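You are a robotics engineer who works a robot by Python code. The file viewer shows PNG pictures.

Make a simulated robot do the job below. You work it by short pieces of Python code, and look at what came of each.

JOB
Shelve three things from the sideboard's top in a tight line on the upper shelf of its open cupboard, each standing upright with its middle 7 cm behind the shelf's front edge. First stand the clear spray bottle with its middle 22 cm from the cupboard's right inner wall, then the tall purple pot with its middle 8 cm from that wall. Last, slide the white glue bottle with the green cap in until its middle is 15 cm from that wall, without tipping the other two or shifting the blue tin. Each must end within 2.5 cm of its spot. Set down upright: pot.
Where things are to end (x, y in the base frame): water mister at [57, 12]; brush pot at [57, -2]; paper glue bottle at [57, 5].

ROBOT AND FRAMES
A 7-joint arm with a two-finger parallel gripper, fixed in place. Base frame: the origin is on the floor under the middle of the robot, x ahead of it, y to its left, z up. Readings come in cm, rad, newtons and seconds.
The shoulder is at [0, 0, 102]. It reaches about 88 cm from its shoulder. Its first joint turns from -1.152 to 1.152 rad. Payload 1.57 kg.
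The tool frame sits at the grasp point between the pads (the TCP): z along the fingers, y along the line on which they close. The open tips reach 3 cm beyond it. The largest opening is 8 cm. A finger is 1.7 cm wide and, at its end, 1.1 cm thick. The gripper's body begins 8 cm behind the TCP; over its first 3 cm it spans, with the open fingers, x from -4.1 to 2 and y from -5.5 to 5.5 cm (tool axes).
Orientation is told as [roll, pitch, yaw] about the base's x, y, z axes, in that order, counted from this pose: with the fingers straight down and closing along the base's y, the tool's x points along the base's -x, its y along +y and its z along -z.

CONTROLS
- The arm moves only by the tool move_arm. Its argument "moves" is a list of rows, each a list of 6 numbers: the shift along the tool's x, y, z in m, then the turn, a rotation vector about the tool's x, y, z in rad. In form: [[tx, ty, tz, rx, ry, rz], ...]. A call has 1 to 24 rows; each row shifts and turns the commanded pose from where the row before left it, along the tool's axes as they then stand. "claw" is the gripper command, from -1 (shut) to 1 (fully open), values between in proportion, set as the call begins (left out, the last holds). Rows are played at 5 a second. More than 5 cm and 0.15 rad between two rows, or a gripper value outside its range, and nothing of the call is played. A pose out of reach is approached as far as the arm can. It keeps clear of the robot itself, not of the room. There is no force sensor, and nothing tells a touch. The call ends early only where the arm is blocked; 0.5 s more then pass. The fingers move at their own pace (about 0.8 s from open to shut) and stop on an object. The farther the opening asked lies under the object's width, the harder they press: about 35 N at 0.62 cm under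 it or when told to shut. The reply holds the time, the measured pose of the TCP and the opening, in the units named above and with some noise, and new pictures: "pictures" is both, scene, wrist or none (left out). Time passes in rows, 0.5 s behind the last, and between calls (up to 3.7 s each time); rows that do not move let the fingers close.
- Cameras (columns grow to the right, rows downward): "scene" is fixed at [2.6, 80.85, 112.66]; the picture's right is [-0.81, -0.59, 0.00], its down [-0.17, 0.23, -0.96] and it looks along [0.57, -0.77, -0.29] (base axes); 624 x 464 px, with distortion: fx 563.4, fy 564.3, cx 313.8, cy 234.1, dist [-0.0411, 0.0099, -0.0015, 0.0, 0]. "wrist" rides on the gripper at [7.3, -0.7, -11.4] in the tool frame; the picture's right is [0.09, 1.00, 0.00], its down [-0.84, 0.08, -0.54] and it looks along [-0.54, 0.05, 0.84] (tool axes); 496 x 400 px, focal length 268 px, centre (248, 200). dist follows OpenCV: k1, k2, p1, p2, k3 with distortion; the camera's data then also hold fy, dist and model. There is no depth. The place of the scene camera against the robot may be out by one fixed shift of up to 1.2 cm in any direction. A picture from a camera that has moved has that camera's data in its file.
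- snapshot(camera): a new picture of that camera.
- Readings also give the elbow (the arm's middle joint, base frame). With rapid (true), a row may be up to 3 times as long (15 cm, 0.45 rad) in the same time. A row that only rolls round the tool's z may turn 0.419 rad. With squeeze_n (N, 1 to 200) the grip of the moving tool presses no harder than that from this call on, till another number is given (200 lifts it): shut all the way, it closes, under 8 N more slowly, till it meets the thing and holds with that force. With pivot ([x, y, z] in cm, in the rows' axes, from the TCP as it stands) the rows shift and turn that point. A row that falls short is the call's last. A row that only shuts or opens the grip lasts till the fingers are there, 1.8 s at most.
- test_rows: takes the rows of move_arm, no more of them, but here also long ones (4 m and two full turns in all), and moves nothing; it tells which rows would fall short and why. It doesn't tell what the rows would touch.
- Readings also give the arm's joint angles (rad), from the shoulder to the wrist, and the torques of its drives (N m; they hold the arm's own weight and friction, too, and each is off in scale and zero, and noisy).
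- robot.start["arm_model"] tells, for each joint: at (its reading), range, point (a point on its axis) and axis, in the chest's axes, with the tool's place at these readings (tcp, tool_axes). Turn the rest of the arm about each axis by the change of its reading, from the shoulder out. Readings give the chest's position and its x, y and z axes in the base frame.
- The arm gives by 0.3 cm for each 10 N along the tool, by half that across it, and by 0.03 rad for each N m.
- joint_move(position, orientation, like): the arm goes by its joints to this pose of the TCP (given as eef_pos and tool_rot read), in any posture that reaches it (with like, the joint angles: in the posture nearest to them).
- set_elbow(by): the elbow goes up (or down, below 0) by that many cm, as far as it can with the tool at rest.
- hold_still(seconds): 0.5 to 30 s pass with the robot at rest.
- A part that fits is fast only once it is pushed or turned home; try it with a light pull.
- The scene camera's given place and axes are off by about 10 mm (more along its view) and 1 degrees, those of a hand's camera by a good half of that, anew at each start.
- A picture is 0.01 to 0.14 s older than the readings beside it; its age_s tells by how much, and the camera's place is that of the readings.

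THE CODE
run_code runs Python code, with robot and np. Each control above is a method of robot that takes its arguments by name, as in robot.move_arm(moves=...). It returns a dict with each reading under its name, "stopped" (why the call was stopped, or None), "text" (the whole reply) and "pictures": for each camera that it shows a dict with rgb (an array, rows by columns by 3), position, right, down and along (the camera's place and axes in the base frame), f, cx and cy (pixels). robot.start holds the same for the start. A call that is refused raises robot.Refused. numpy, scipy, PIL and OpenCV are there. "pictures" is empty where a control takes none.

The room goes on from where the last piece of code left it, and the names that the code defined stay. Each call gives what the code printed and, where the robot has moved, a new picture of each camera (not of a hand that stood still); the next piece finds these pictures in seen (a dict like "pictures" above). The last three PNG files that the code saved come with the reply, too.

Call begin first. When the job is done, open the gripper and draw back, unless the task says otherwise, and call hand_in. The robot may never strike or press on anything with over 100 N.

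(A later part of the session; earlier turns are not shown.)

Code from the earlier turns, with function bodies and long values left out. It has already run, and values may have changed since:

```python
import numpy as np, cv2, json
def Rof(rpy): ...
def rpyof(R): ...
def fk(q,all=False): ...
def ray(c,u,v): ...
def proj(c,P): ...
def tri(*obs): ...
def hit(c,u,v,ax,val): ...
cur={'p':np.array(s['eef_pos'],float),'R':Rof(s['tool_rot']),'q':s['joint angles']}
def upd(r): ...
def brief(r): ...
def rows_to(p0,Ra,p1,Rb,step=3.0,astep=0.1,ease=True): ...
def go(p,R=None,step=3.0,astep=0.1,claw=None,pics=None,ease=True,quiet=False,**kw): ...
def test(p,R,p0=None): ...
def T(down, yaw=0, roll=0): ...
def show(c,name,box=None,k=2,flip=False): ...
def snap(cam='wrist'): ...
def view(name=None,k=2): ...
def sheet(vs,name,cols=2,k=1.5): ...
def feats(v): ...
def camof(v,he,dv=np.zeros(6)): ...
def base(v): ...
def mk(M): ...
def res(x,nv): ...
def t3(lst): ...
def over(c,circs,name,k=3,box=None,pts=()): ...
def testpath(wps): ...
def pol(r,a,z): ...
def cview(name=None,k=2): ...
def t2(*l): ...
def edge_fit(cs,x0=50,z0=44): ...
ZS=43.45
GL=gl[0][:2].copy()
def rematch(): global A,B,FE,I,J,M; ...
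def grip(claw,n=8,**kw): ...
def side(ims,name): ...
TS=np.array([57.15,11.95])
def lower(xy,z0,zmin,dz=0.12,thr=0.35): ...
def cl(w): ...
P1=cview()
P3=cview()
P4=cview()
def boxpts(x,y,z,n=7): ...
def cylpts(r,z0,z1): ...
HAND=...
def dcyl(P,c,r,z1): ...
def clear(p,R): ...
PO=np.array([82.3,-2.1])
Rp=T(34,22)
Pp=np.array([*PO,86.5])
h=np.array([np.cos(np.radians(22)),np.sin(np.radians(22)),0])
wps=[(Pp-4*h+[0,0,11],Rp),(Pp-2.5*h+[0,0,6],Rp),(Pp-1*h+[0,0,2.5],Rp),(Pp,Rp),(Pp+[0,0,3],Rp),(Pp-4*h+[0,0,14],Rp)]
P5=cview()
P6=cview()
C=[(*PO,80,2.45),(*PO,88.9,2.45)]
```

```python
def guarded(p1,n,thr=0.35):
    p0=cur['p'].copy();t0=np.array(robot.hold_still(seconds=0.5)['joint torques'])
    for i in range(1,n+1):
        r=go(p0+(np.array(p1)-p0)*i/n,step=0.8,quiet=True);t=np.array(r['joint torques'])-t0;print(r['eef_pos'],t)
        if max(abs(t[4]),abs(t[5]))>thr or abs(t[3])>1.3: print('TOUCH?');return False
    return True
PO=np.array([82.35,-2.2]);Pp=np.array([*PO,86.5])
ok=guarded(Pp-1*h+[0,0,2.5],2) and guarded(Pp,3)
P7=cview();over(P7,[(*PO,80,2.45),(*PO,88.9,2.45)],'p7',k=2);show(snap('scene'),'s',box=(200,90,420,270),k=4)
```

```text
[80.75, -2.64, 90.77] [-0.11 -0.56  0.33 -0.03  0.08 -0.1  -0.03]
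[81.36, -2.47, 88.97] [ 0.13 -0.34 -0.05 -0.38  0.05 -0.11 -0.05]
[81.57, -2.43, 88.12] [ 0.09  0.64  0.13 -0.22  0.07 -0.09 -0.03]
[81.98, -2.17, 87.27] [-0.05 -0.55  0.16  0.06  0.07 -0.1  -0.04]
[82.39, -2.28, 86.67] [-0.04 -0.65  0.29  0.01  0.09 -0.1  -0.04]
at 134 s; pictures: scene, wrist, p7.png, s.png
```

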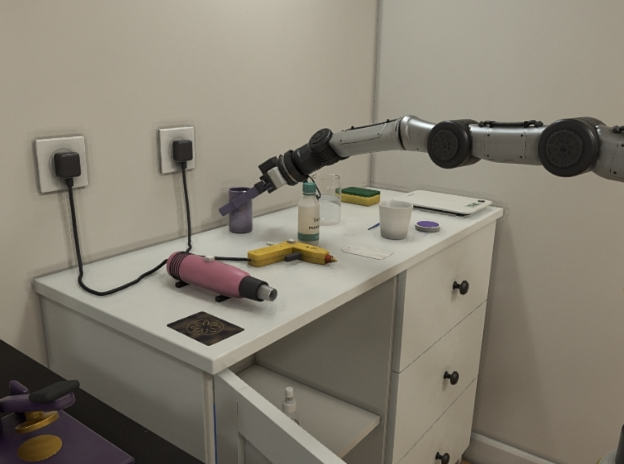

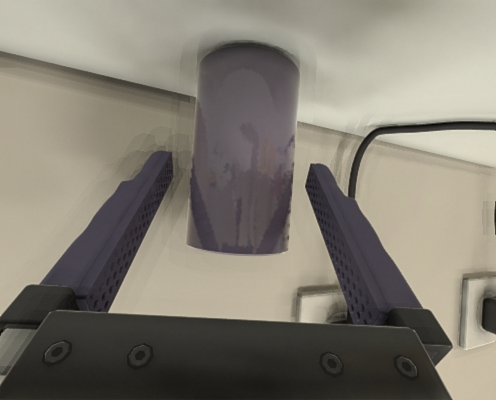

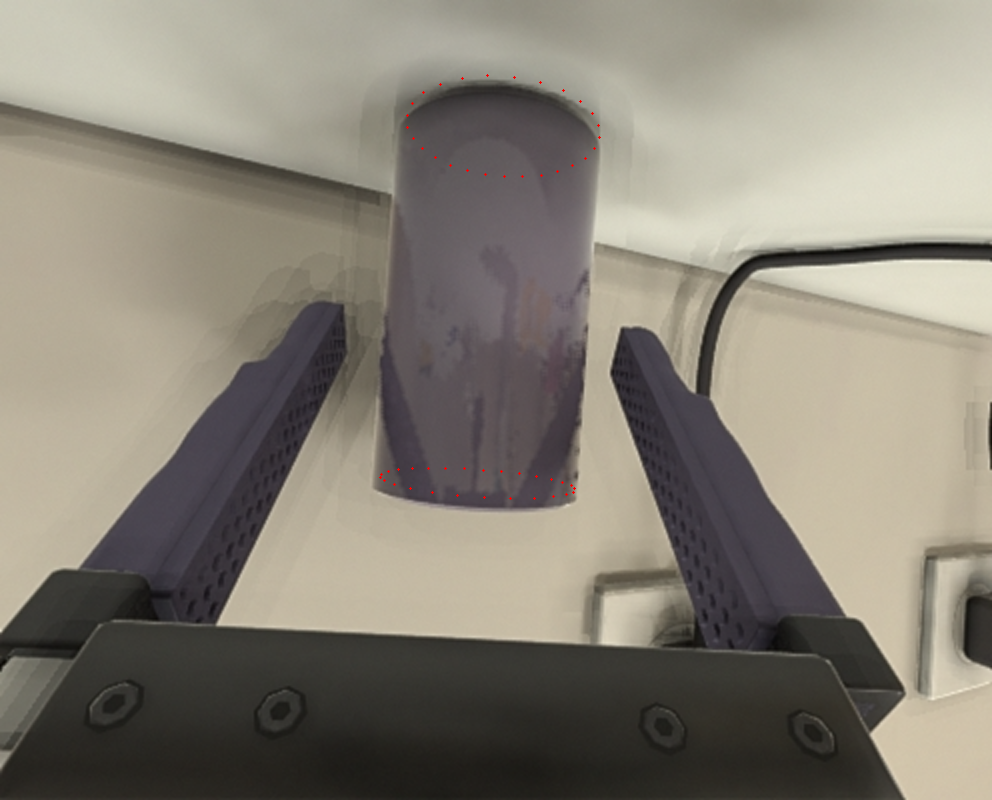

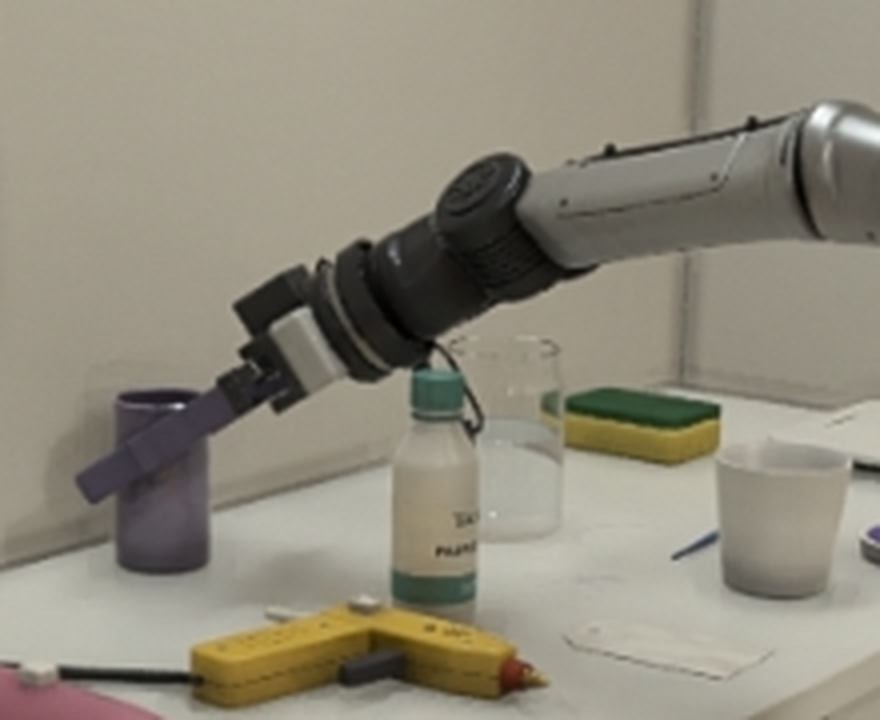

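```python
grip(-1,10,squeeze_n=18);P8=cview()
print('width',cur['r']['gripper_width'])
assert 4.4<cur['r']['gripper_width']<5.6
go(Pp+[0,0,2.5],step=0.6,quiet=True);go(Pp-4*h+[0,0,14],step=1.5);P9=cview()
side([over(c,[],None,k=3,box=(150,20,340,320)) for c in (P7,P8,P9)],'b')
ap=-5
wps=[(pol(72,ap,103),T(34,10)),(pol(68,ap,103),T(34,ap)),(pol(50,ap,101),T(34,ap)),(pol(38,ap,94),T(34,ap)),(pol(39,-2,56),T(34,-2)),([57,-2,49.5],T(34,-2))]
testpath(wps)
wps=[(pol(78,-3,102),T(34,-3)),(pol(50,-3,101),T(34,-3)),(pol(39,-3,94),T(34,-3)),(pol(39,-3,70),T(34,-3)),(pol(40,-2,56),T(34,-2)),([57,-2,49.5],T(34,-2))]
testpath(wps)
```

```text
t 137.1 pos [82.39, -2.28, 86.66] rot [0.002, -0.977, 0.381] w 5.15 stop None
  q [0.138, 1.459, 0.04, 0.297, 0.82, 0.599, -1.031] elbow [36.44, -5.08, 102.64] tq [1.3, -16.32, -9.89, -4.13, 0.25, -0.4, 0.03]
width 5.15
t 142.2 pos [78.55, -3.69, 100.46] rot [0.005, -0.978, 0.377] w 5.15 stop None
  q [0.169, 0.963, 0.244, 0.585, 0.841, 0.625, -1.066] elbow [32.83, -5.91, 116.56] tq [1.07, -15.83, -11.05, -4.88, 0.35, -0.39, 0.07]
every row is in reach
every row is in reach
at 143 s; pictures: scene, wrist, b.png
```

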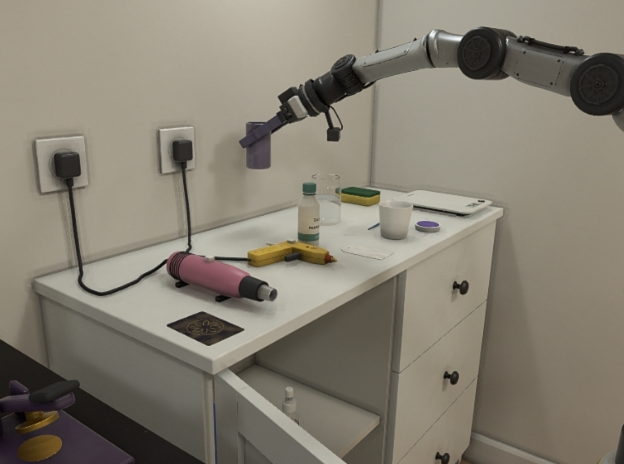

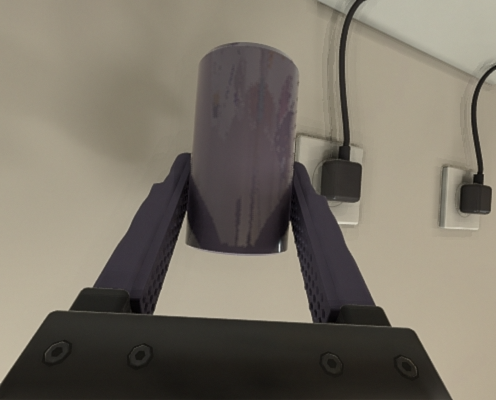

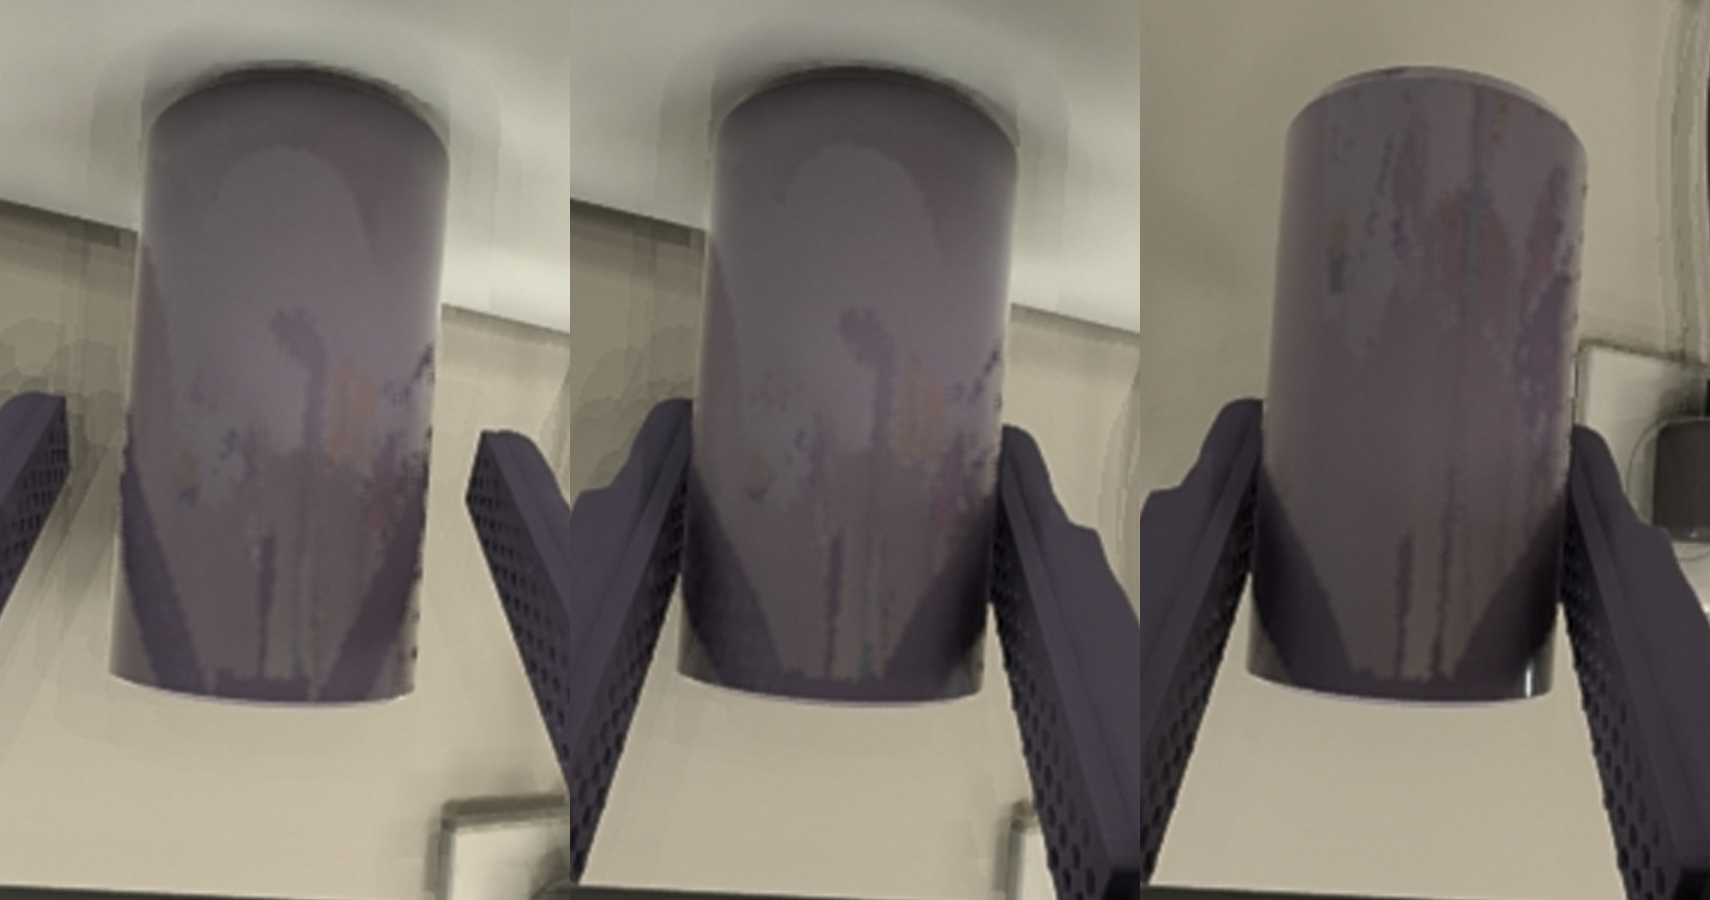

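```python
go(Pp-5*h+[0,0,16.5],step=1.5,quiet=True)
wps=[(pol(77,-3,103),T(34,-3)),(pol(50,-3,103),T(34,-3)),(pol(39,-3,95),T(34,-3)),(pol(39,-3,72),T(34,-3)),(pol(41,-2,56),T(34,-2))]
testpath(wps)
for p,R in wps: go(p,R,step=2.5,astep=0.07)
P10=cview();TP=np.array([57.15,-2.05])
over(P10,[(*TS,ZS,2.1),(*TS,ZS+14.5,.7),(*TP,ZS,2.6)],'b',k=2)
```

```text
every row is in reach
t 146.6 pos [76.82, -3.99, 102.9] rot [0.001, -0.982, -0.051] w 5.15 stop None
  q [0.052, 0.819, 0.152, 0.958, 0.002, 0.232, -0.002] elbow [30.45, -1.77, 122.71] tq [0.84, -16.08, -10.39, -4.85, -0.23, -1.09, 0.06]
t 149.8 pos [49.72, -2.67, 102.76] rot [0.003, -0.982, -0.051] w 5.15 stop None
  q [0.056, -0.035, 0.522, 1.957, -0.014, -0.283, 0.01] elbow [10.53, -0.8, 135.5] tq [1.15, -7.35, -7.73, -3.96, -0.09, -1.05, 0.0]
t 152.0 pos [38.91, -1.88, 94.99] rot [0.001, -0.982, -0.051] w 5.15 stop None
  q [0.044, -0.148, 0.721, 2.281, 0.01, -0.695, -0.003] elbow [9.91, -0.48, 134.4] tq [1.63, -5.7, -6.61, -1.96, -0.24, -1.01, 0.07]
t 154.9 pos [39.12, -2.03, 71.85] rot [0.003, -0.982, -0.051] w 5.15 stop None
  q [0.051, 0.492, 1.229, 1.719, 0.0, -1.279, 0.0] elbow [26.34, -1.16, 112.71] tq [1.17, -8.78, -5.38, 1.07, -0.14, -0.98, 0.03]
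t 157.3 pos [41.02, -1.34, 55.96] rot [0.0, -0.985, -0.035] w 5.15 stop None
  q [0.03, 1.073, 1.199, 1.169, 0.003, -1.286, 0.002] elbow [28.56, -0.84, 96.75] tq [0.85, -10.22, -3.63, 1.29, -0.09, -1.0, 0.05]
at 158 s; pictures: scene, wrist, b.png
```

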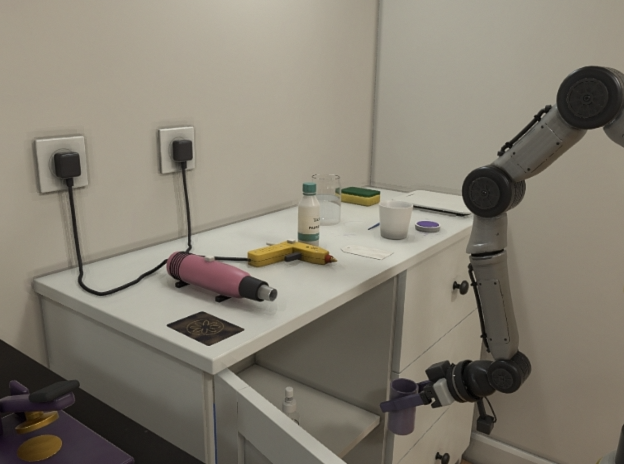

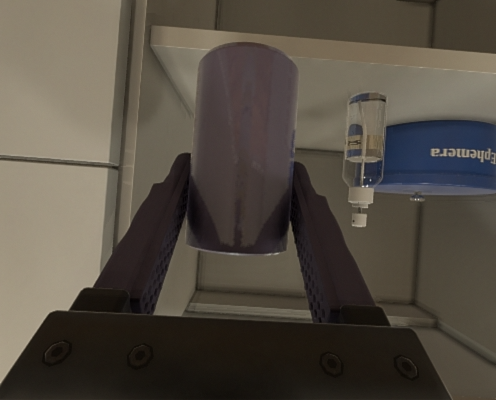

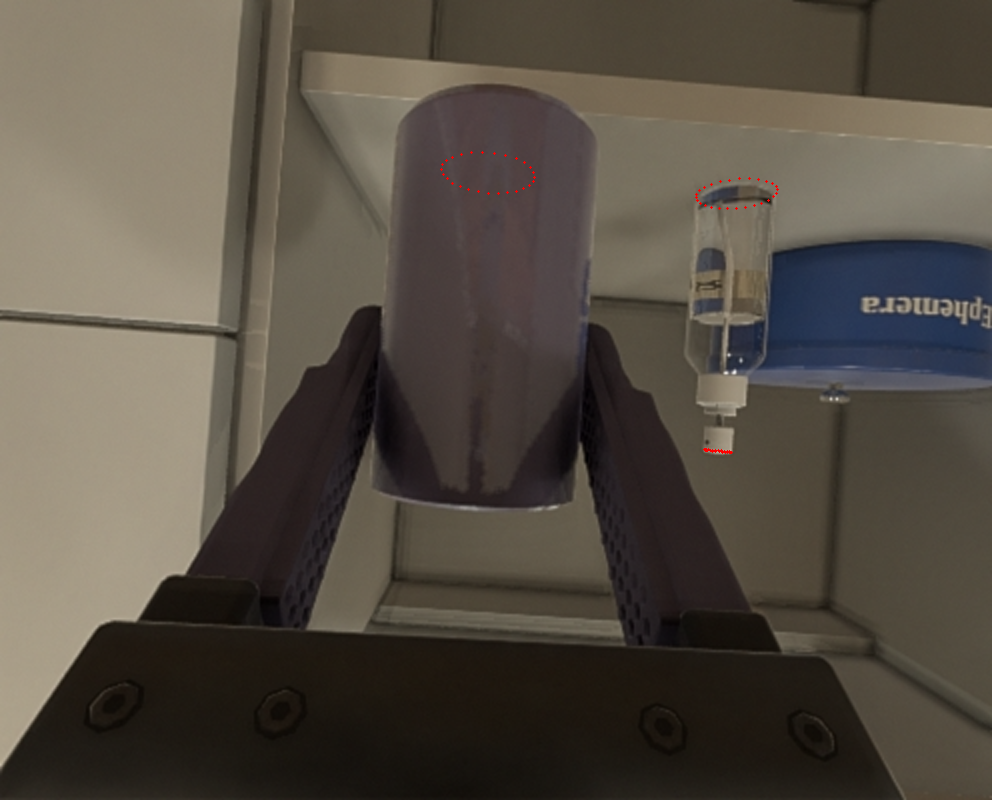

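```python
TPc=np.array([57.05,-2.15])
go([*TPc,52.5],T(34.3,-2),step=1.8)
zt=lower(TPc,50.7,49.5,thr=0.33)
P11=cview();over(P11,[(*TP,ZS,2.55)],'b',k=2)
```

```text
t 160.8 pos [57.01, -1.98, 52.47] rot [0.002, -0.976, -0.037] w 5.15 stop None
  q [0.035, 1.353, 0.824, 0.817, -0.002, -0.827, 0.002] elbow [31.31, -1.18, 93.13] tq [1.43, -13.17, -6.04, -1.23, -0.2, -1.02, 0.03]
ref [57.04, -2.0, 50.67] [  1.24 -13.08  -6.09  -1.34  -0.15  -1.06   0.03]
50.58 [57.04, -2.02, 50.47] [0.001, -0.976, -0.038] [-0.03 -0.25  0.26  0.22  0.02 -0.11 -0.01]
50.46 [56.92, -1.99, 50.25] [0.001, -0.976, -0.038] [ 0.    0.25 -0.1  -0.37  0.01 -0.1   0.  ]
50.34 [56.94, -2.0, 50.2] [0.001, -0.976, -0.038] [-0.03  0.62 -0.18 -0.42  0.01  0.09  0.  ]
50.22 [57.01, -1.97, 50.1] [0.001, -0.976, -0.038] [-0.02  0.28 -0.14 -0.46  0.   -0.08  0.01]
50.1 [57.22, -1.93, 50.03] [0.002, -0.977, -0.037] [-0.05  0.72  0.58  0.23  0.02  0.04 -0.02]
49.98 [57.21, -1.93, 50.02] [0.004, -0.979, -0.036] [1.18 1.54 1.1  0.99 0.11 0.7  0.01]
touch
at 166 s; pictures: scene, wrist, b.png
```

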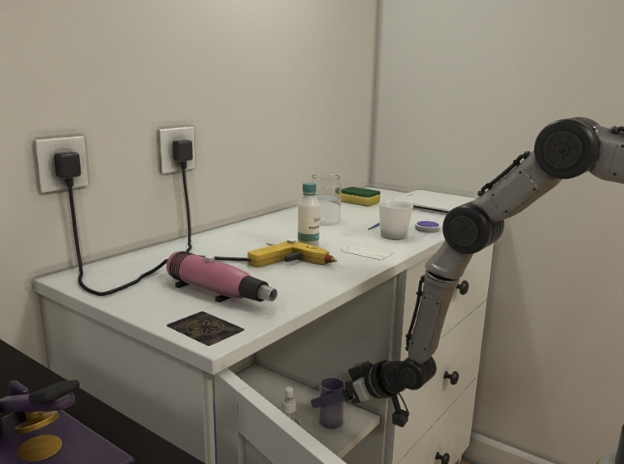

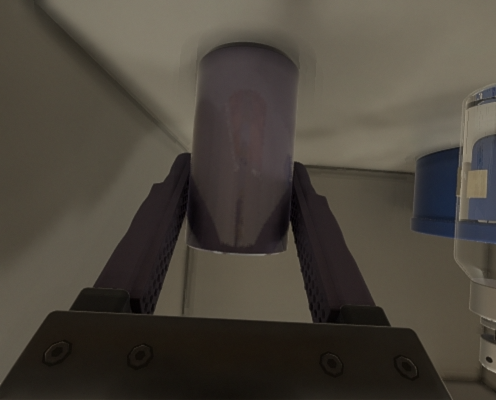

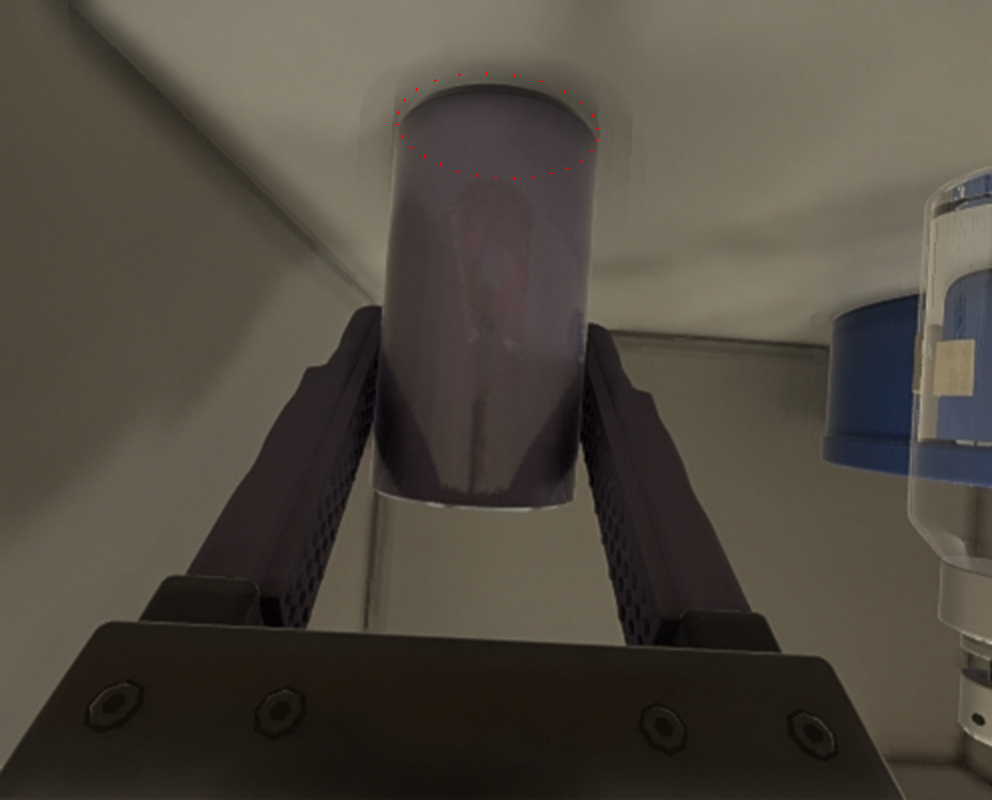

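```python
go([*TPc,50.06],quiet=True)
grip(cl(5.9),5);grip(cl(7.6),5)
go(cur['p']-cur['R'][:,2]*8,step=1.2,quiet=True)
go([40,4.8,57],T(42,0),step=2,claw=1);P12=cview()
over(P12,[(*TS,ZS,2.1),(*TS,ZS+14.5,.7),(*TP,ZS,2.55),(*TP,ZS+9,2.55)],'b',k=3,box=(100,30,400,300))
```

```text
t 168.0 pos [57.27, -1.95, 49.81] rot [-0.001, -0.976, -0.037] w 5.94 stop None
  q [0.033, 1.461, 0.773, 0.738, 0.003, -0.806, 0.0] elbow [31.01, -0.86, 90.47] tq [1.18, -11.85, -5.39, -0.97, -0.14, -0.73, 0.03]
t 169.4 pos [57.27, -1.95, 49.81] rot [-0.001, -0.976, -0.037] w 7.65 stop None
  q [0.033, 1.461, 0.773, 0.738, 0.003, -0.806, 0.0] elbow [31.01, -0.86, 90.47] tq [1.25, -11.88, -5.42, -1.0, -0.13, -0.72, 0.02]
t 174.3 pos [40.07, 4.97, 57.01] rot [0.005, -0.841, -0.009] w 8.01 stop None
  q [-0.209, 0.969, 1.152, 1.306, 0.173, -1.119, 0.07] elbow [28.6, 6.25, 100.27] tq [1.1, -9.27, -3.72, 1.42, -0.08, -0.6, 0.04]
at 175 s; pictures: scene, wrist, b.png
```

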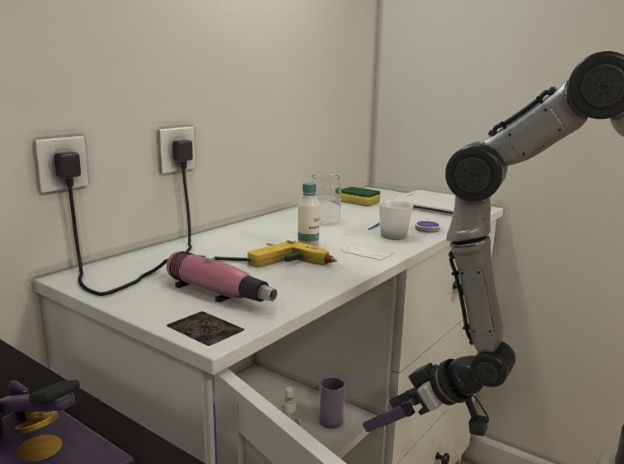

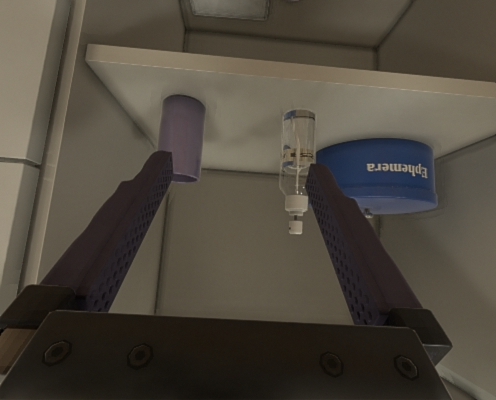

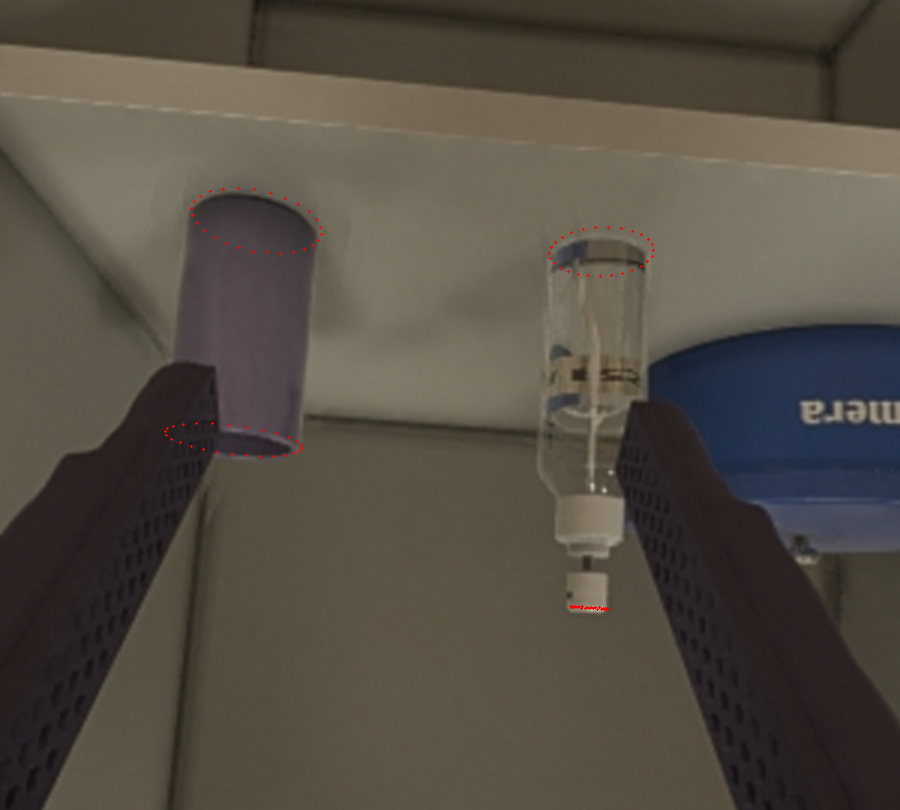

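```python
ag=-2.2;Rg=T(39,ag);Pg=np.array([*GL,86.3])
wps=[(pol(38,ag,64),Rg),(pol(38,ag,95),Rg),(pol(48,ag,100),Rg),(Pg-Rg[:,2]*13,Rg),(Pg,Rg),(Pg+[0,0,7],Rg),(pol(50,ag,96),Rg),(pol(39,ag,94),Rg),(pol(39,ag,70),Rg),([41,5.1,56],T(39,0)),([53,5.1,52],T(39,0)),([57,5.1,49.7],T(39,0))]
testpath(wps)
for p,R in wps[:4]: go(p,R)
G1=cview();C=[(*GL,80,2.15),(*GL,88,2.15),(*GL,92.55,1.3)]
over(G1,C,'g1',k=2)
```

```text
every row is in reach
t 176.7 pos [38.06, -1.32, 63.76] rot [-0.002, -0.888, -0.035] w 8.01 stop None
  q [0.035, 0.73, 1.241, 1.525, 0.002, -1.243, 0.0] elbow [28.47, -1.08, 106.0] tq [0.79, -7.81, -4.09, 1.22, -0.06, -0.67, 0.03]
t 179.8 pos [37.75, -1.42, 94.99] rot [-0.003, -0.888, -0.035] w 8.01 stop None
  q [0.035, -0.199, 0.698, 2.276, 0.005, -0.524, -0.005] elbow [7.72, -0.34, 135.13] tq [1.0, -4.24, -5.32, -1.66, -0.11, -0.76, 0.01]
t 181.7 pos [47.98, -1.84, 100.01] rot [-0.002, -0.888, -0.035] w 8.01 stop None
  q [0.038, -0.031, 0.543, 1.979, -0.002, -0.237, 0.0] elbow [10.8, -0.45, 135.09] tq [0.73, -6.66, -6.49, -2.7, -0.08, -0.76, -0.01]
t 183.3 pos [54.13, -1.94, 94.36] rot [-0.004, -0.89, -0.035] w 8.01 stop None
  q [0.035, 0.206, 0.579, 1.784, 0.005, -0.318, -0.005] elbow [18.74, -0.54, 131.2] tq [1.57, -8.64, -7.11, -2.51, -0.24, -0.75, 0.08]
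at 184 s; pictures: scene, wrist, g1.png
```

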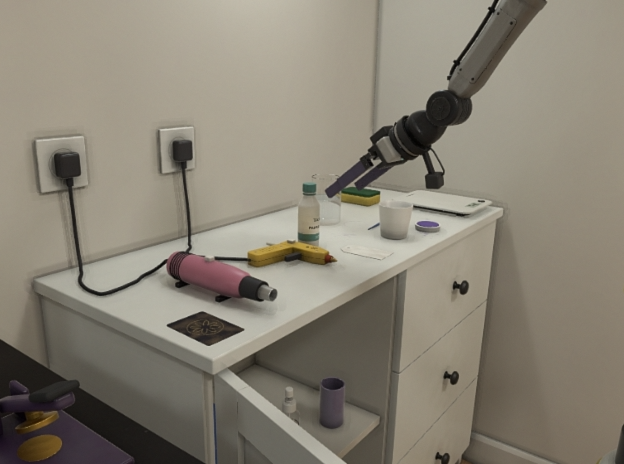

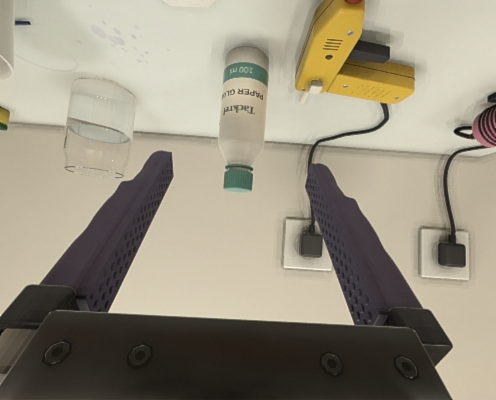

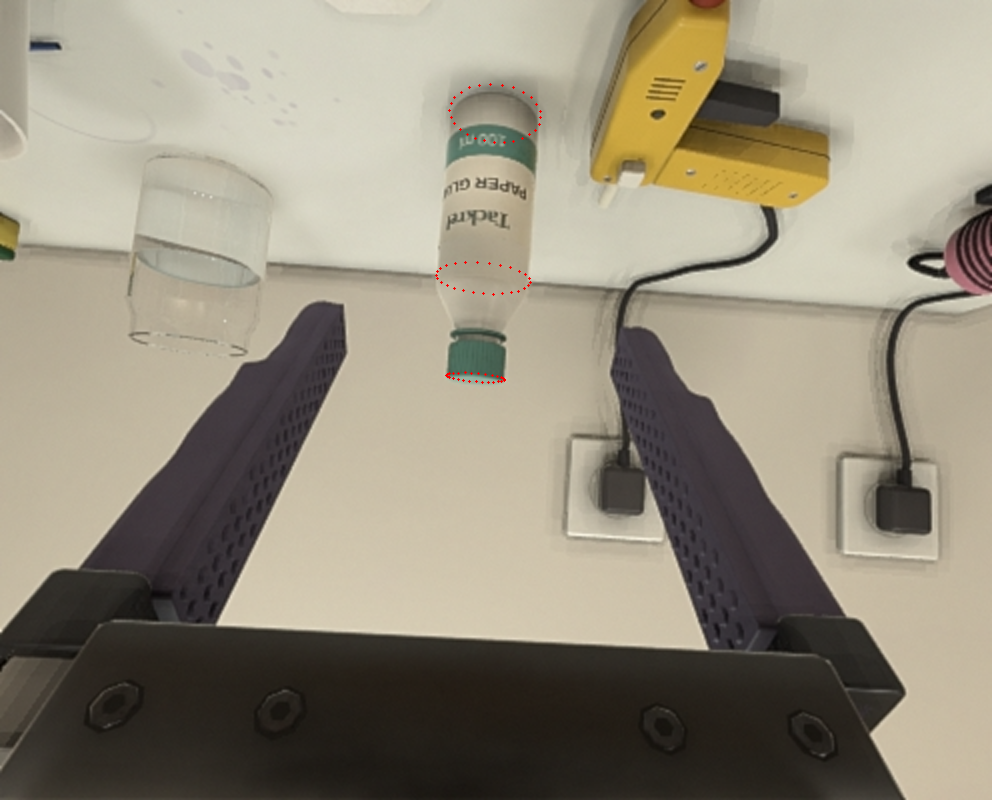

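```python
Pg=np.array([63.7,-2.48,86.3])
go(Pg-Rg[:,2]*6.5,step=1.2,claw=cl(6.8));G2=cview();over(G2,C,'g1',k=2)
```

```text
t 185.8 pos [58.78, -2.25, 90.24] rot [0.004, -0.892, -0.04] w 6.79 stop None
  q [0.038, 0.384, 0.579, 1.623, -0.01, -0.337, 0.01] elbow [23.75, -0.88, 127.29] tq [0.94, -10.3, -7.74, -2.53, -0.07, -0.76, -0.01]
at 186 s; pictures: scene, wrist, g1.png
```

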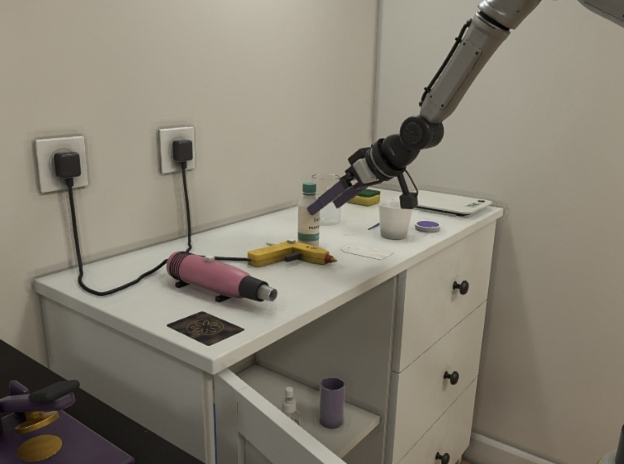

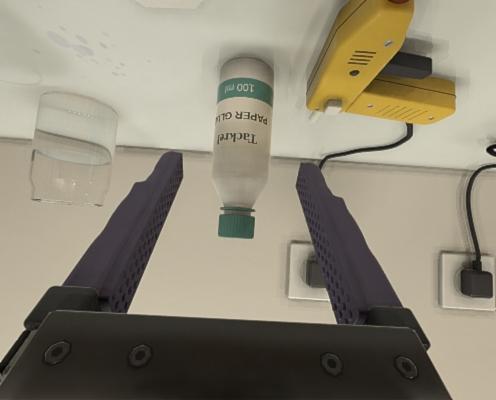

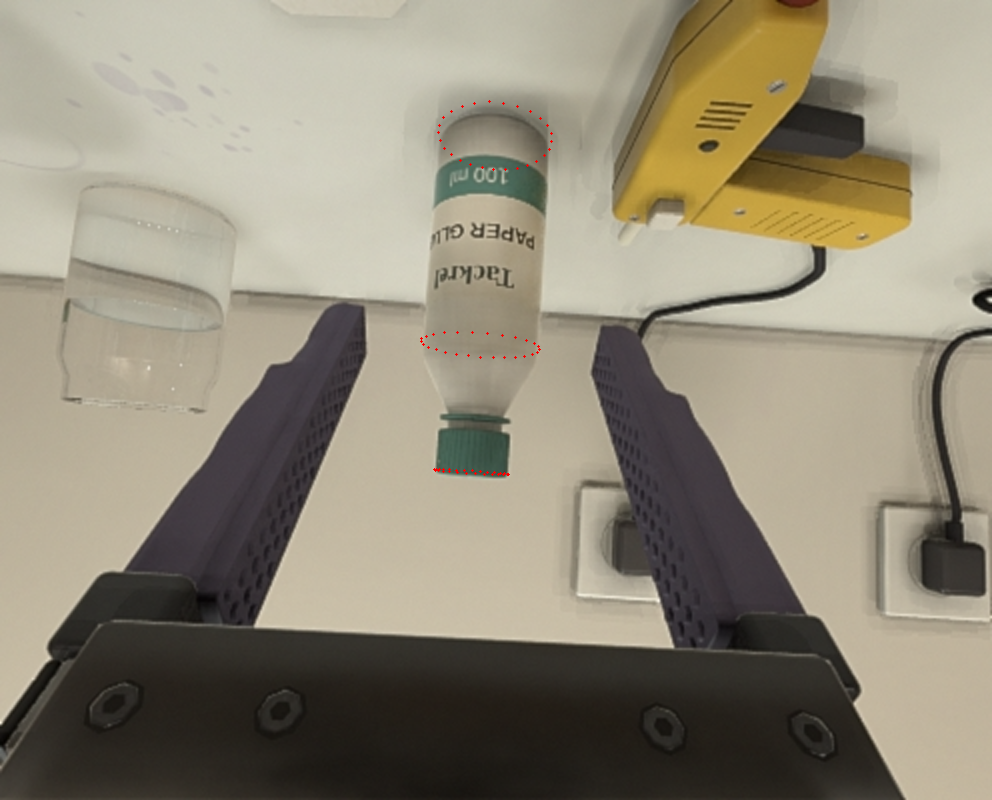

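```python
Pg=np.array([63.7,-2.55,86.3])
ok=guarded(Pg,4);G3=cview();over(G3,C,'g1',k=2)
```

```text
[59.91, -2.25, 89.27] [-0.11 -0.31 -0.13 -0.05  0.02  0.06 -0.01]
[61.21, -2.33, 88.14] [-0.26 -0.43 -0.09 -0.24  0.08 -0.09 -0.03]
[62.46, -2.28, 87.28] [-0.32 -1.54 -0.06  0.17  0.08 -0.03 -0.05]
[63.79, -2.27, 86.05] [ 0.12 -1.61 -0.45 -0.17 -0.02 -0.07  0.01]
at 193 s; pictures: scene, wrist, g1.png
```

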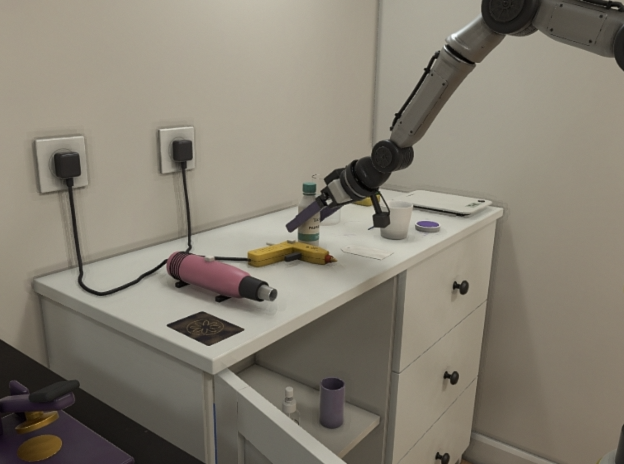

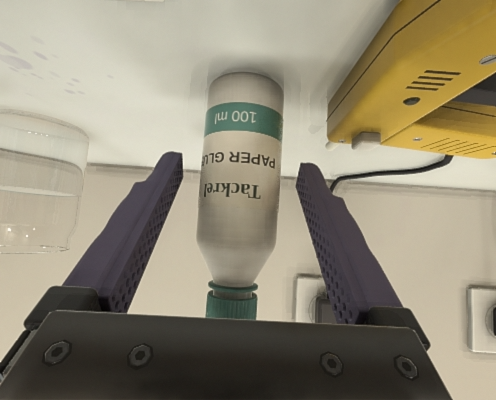

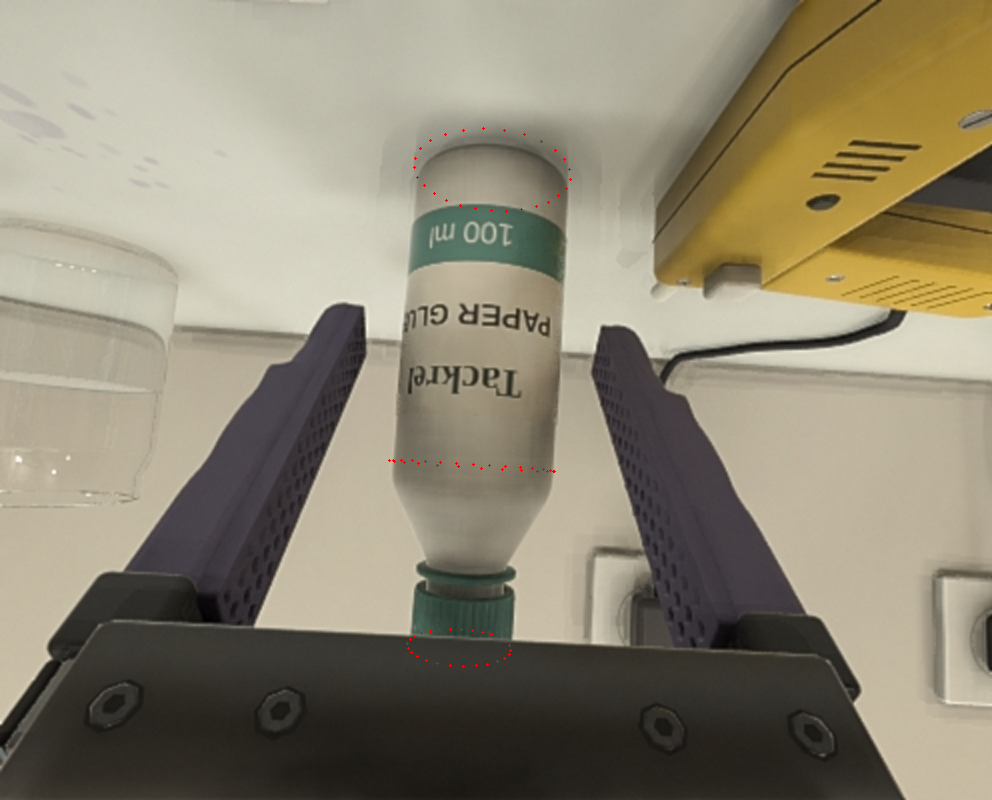

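```python
go(Pg+[0,-0.12,0],quiet=True)
grip(-1,10,squeeze_n=20);G4=cview();print(G4['pb'])
assert 3.7<cur['r']['gripper_width']<4.6
go(cur['p']+[0,0,2],step=0.6,quiet=True);go(Pg+[-1,0,8],step=1.5);G5=cview()
side([over(c,[],None,k=3,box=(150,40,340,330)) for c in (G3,G4,G5)],'b')
```

```text
t 197.2 pos [63.75, -2.44, 85.92] rot [0.004, -0.892, -0.04] w 4.02 stop None
  q [0.04, 0.588, 0.545, 1.426, -0.014, -0.309, 0.014] elbow [28.13, -0.93, 122.79] tq [1.31, -11.82, -8.23, -2.53, -0.12, -0.66, 0.02]
[63.804 -2.486 85.995]
t 201.3 pos [62.58, -2.44, 94.07] rot [0.004, -0.892, -0.04] w 4.02 stop None
  q [0.04, 0.426, 0.492, 1.496, -0.019, -0.164, 0.021] elbow [24.03, -0.71, 127.56] tq [0.97, -11.61, -8.8, -3.57, -0.07, -0.83, -0.03]
at 202 s; pictures: scene, wrist, b.png
```

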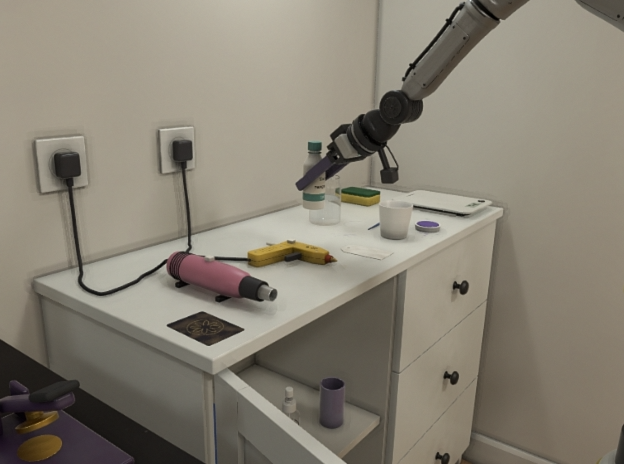

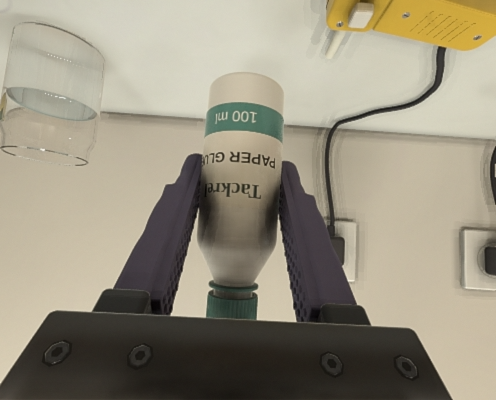

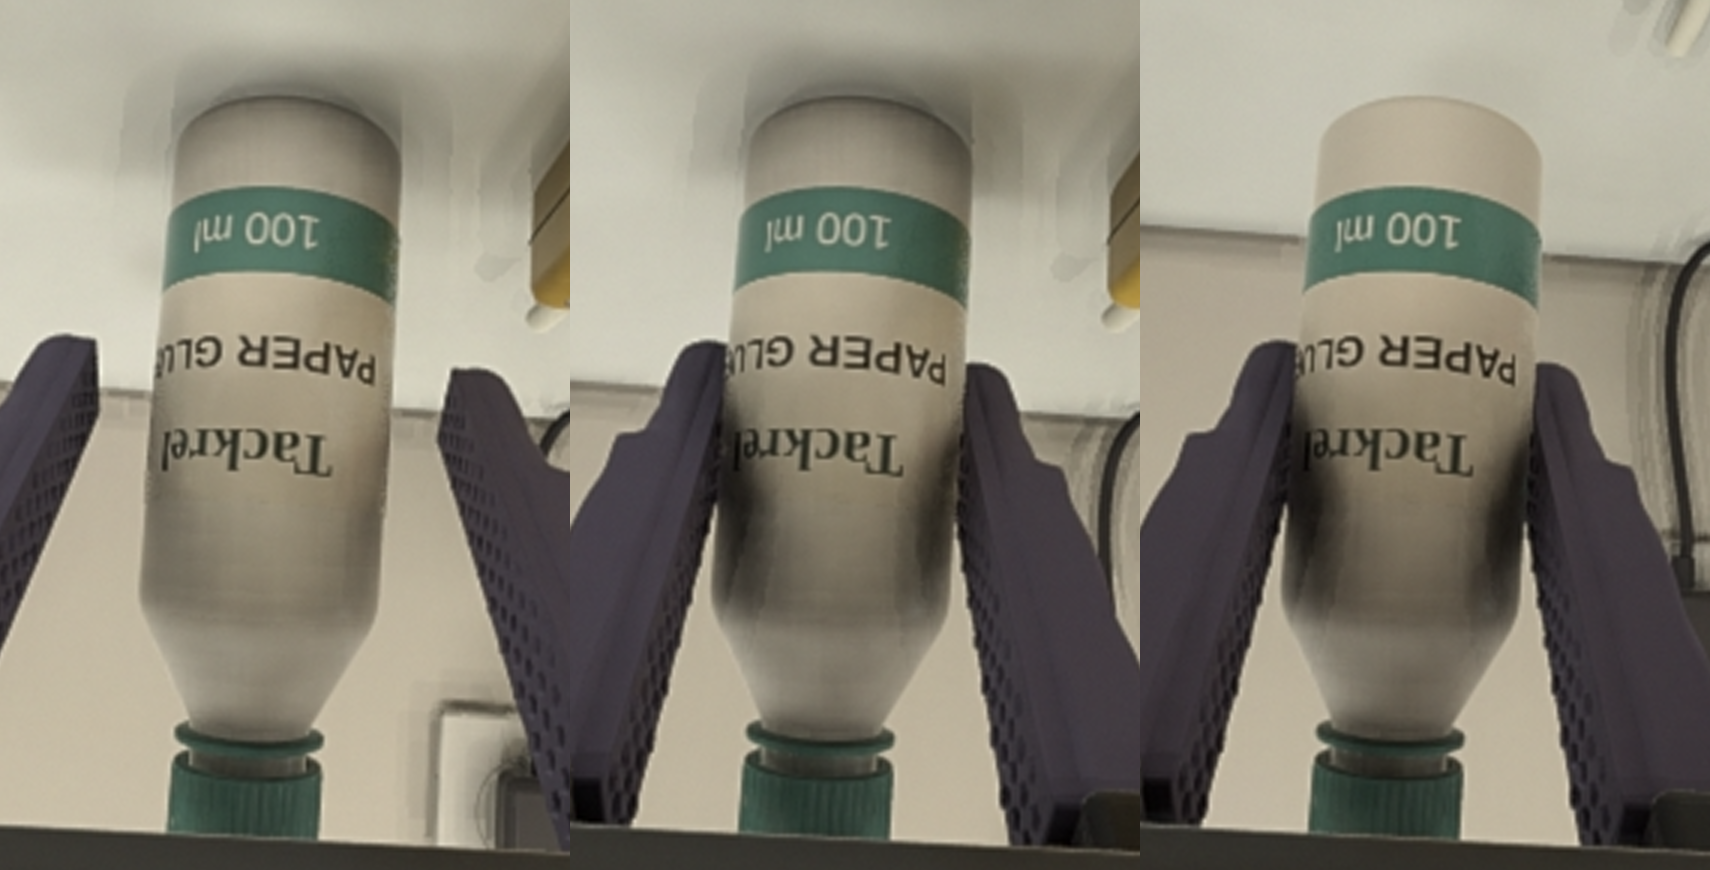

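```python
for p,R in [(pol(50,ag,96),Rg),(pol(38.5,ag,94),Rg),(pol(38.5,ag,70),Rg),([41,5.1,55],T(39.2,0)),([46,5.1,52],T(39.2,0))]: go(p,R,step=2.5)
G6=cview()
CS=[(*TS,ZS,2.1),(*TS,ZS+14.5,.7),(*TP,ZS,2.55),(*TP,ZS+9,2.55)]
over(G6,CS,'b',k=2)
```

```text
t 203.8 pos [49.96, -1.72, 95.78] rot [0.004, -0.892, -0.04] w 4.02 stop None
  q [0.035, 0.105, 0.559, 1.944, 0.002, -0.36, 0.002] elbow [15.58, -0.7, 133.34] tq [1.62, -8.5, -7.17, -2.34, -0.22, -0.85, 0.05]
t 205.8 pos [38.51, -1.48, 93.8] rot [0.004, -0.894, -0.04] w 4.02 stop None
  q [0.037, -0.136, 0.696, 2.272, -0.002, -0.585, 0.003] elbow [9.96, -0.33, 134.42] tq [1.58, -4.67, -5.92, -1.9, -0.22, -0.84, 0.06]
t 208.6 pos [38.59, -1.19, 69.71] rot [0.004, -0.894, -0.04] w 4.02 stop None
  q [0.028, 0.532, 1.201, 1.707, 0.007, -1.192, 0.005] elbow [27.28, -0.71, 112.22] tq [0.98, -8.88, -4.91, 1.26, -0.08, -0.78, 0.05]
t 211.0 pos [41.14, 5.47, 54.86] rot [0.004, -0.888, -0.01] w 4.02 stop None
  q [-0.227, 1.07, 1.14, 1.196, 0.197, -1.145, 0.068] elbow [28.59, 6.7, 97.58] tq [0.94, -9.71, -3.87, 0.99, -0.05, -0.76, 0.04]
t 212.5 pos [46.06, 5.39, 51.89] rot [0.002, -0.888, -0.01] w 4.02 stop None
  q [-0.188, 1.213, 1.016, 1.035, 0.176, -1.009, 0.03] elbow [29.55, 5.64, 95.28] tq [0.76, -10.46, -4.39, 0.14, -0.04, -0.81, 0.03]
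at 213 s; pictures: scene, wrist, b.png
```

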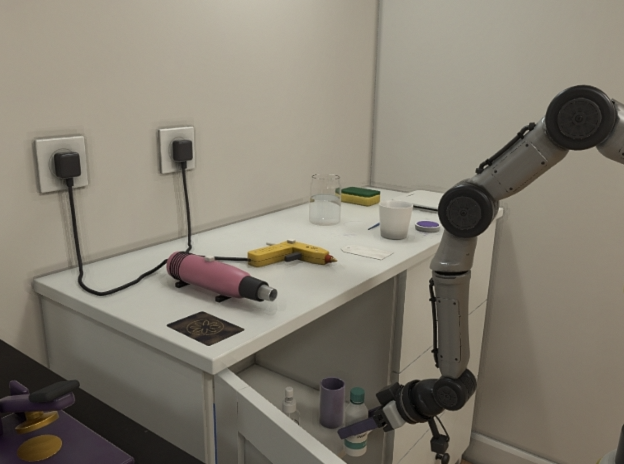

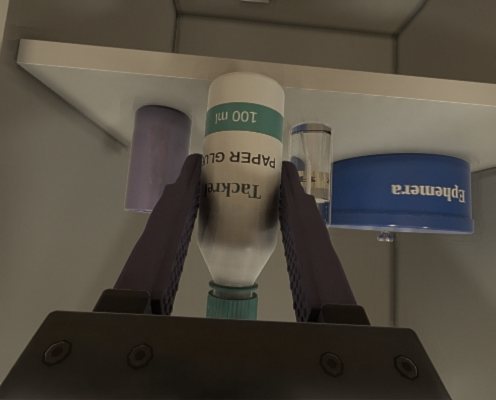

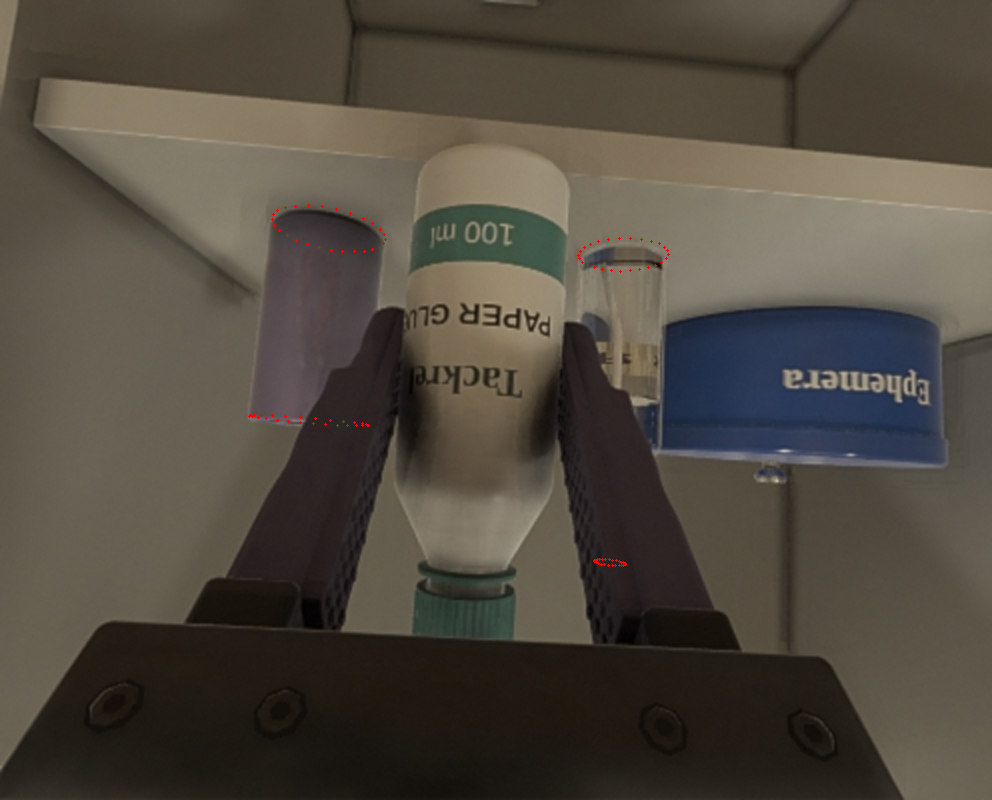

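```python
go([52.1,4.85,51.3],T(39.2,0.5),step=1.2)
def lower2(xy,z0,zmin,dz=0.08):
    go([*xy,z0],step=0.7,quiet=True)
    t0=np.mean([robot.hold_still(seconds=0.5)['joint torques'] for _ in range(2)],0);print('ref',t0)
    z=z0
    while z>zmin:
        z-=dz;r=go([*xy,z],quiet=True);t=np.array(r['joint torques'])-t0;print(round(z,2),r['eef_pos'],r['tool_rot'],t)
        if t[5]>0.2 and t[3]>0.25: print('touch');break
    return z,t0
zt,T0=lower2([52.1,4.85],50.0,49.1)
G7=cview();over(G7,CS,'b',k=2);print(G7['pb'])
```

```text
t 215.0 pos [52.27, 5.08, 51.18] rot [0.0, -0.885, 0.004] w 4.02 stop None
  q [-0.141, 1.299, 0.883, 0.915, 0.141, -0.843, -0.007] elbow [31.03, 4.47, 94.11] tq [1.22, -11.15, -5.21, -0.67, -0.13, -0.84, 0.01]
ref [  1.27  -11.815  -5.17   -0.5    -0.165  -0.825   0.035]
49.92 [52.24, 5.2, 49.75] [0.0, -0.885, 0.002] [ 0.03   0.265 -0.14  -0.31   0.005 -0.035 -0.025]
49.84 [52.23, 5.13, 49.71] [0.0, -0.885, 0.002] [-0.03   0.315 -0.1   -0.3    0.005 -0.065 -0.005]
49.76 [52.43, 5.09, 49.62] [0.002, -0.889, 0.002] [ 0.15   0.325 -0.21  -0.19  -0.025  0.075 -0.015]
49.68 [52.2, 4.87, 49.58] [0.003, -0.886, 0.0] [-0.43   0.515 -0.32  -0.43   0.095  0.085 -0.005]
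49.6 [52.19, 5.14, 49.51] [0.002, -0.887, 0.003] [ 0.46  -0.185  0.23   0.21  -0.035  0.155  0.025]
49.52 [52.31, 5.12, 49.49] [0.003, -0.889, 0.0] [-0.29   1.185  0.89   0.51   0.085  0.315 -0.055]
touch
[52.284  5.121 49.449]
at 221 s; pictures: scene, wrist, b.png
```

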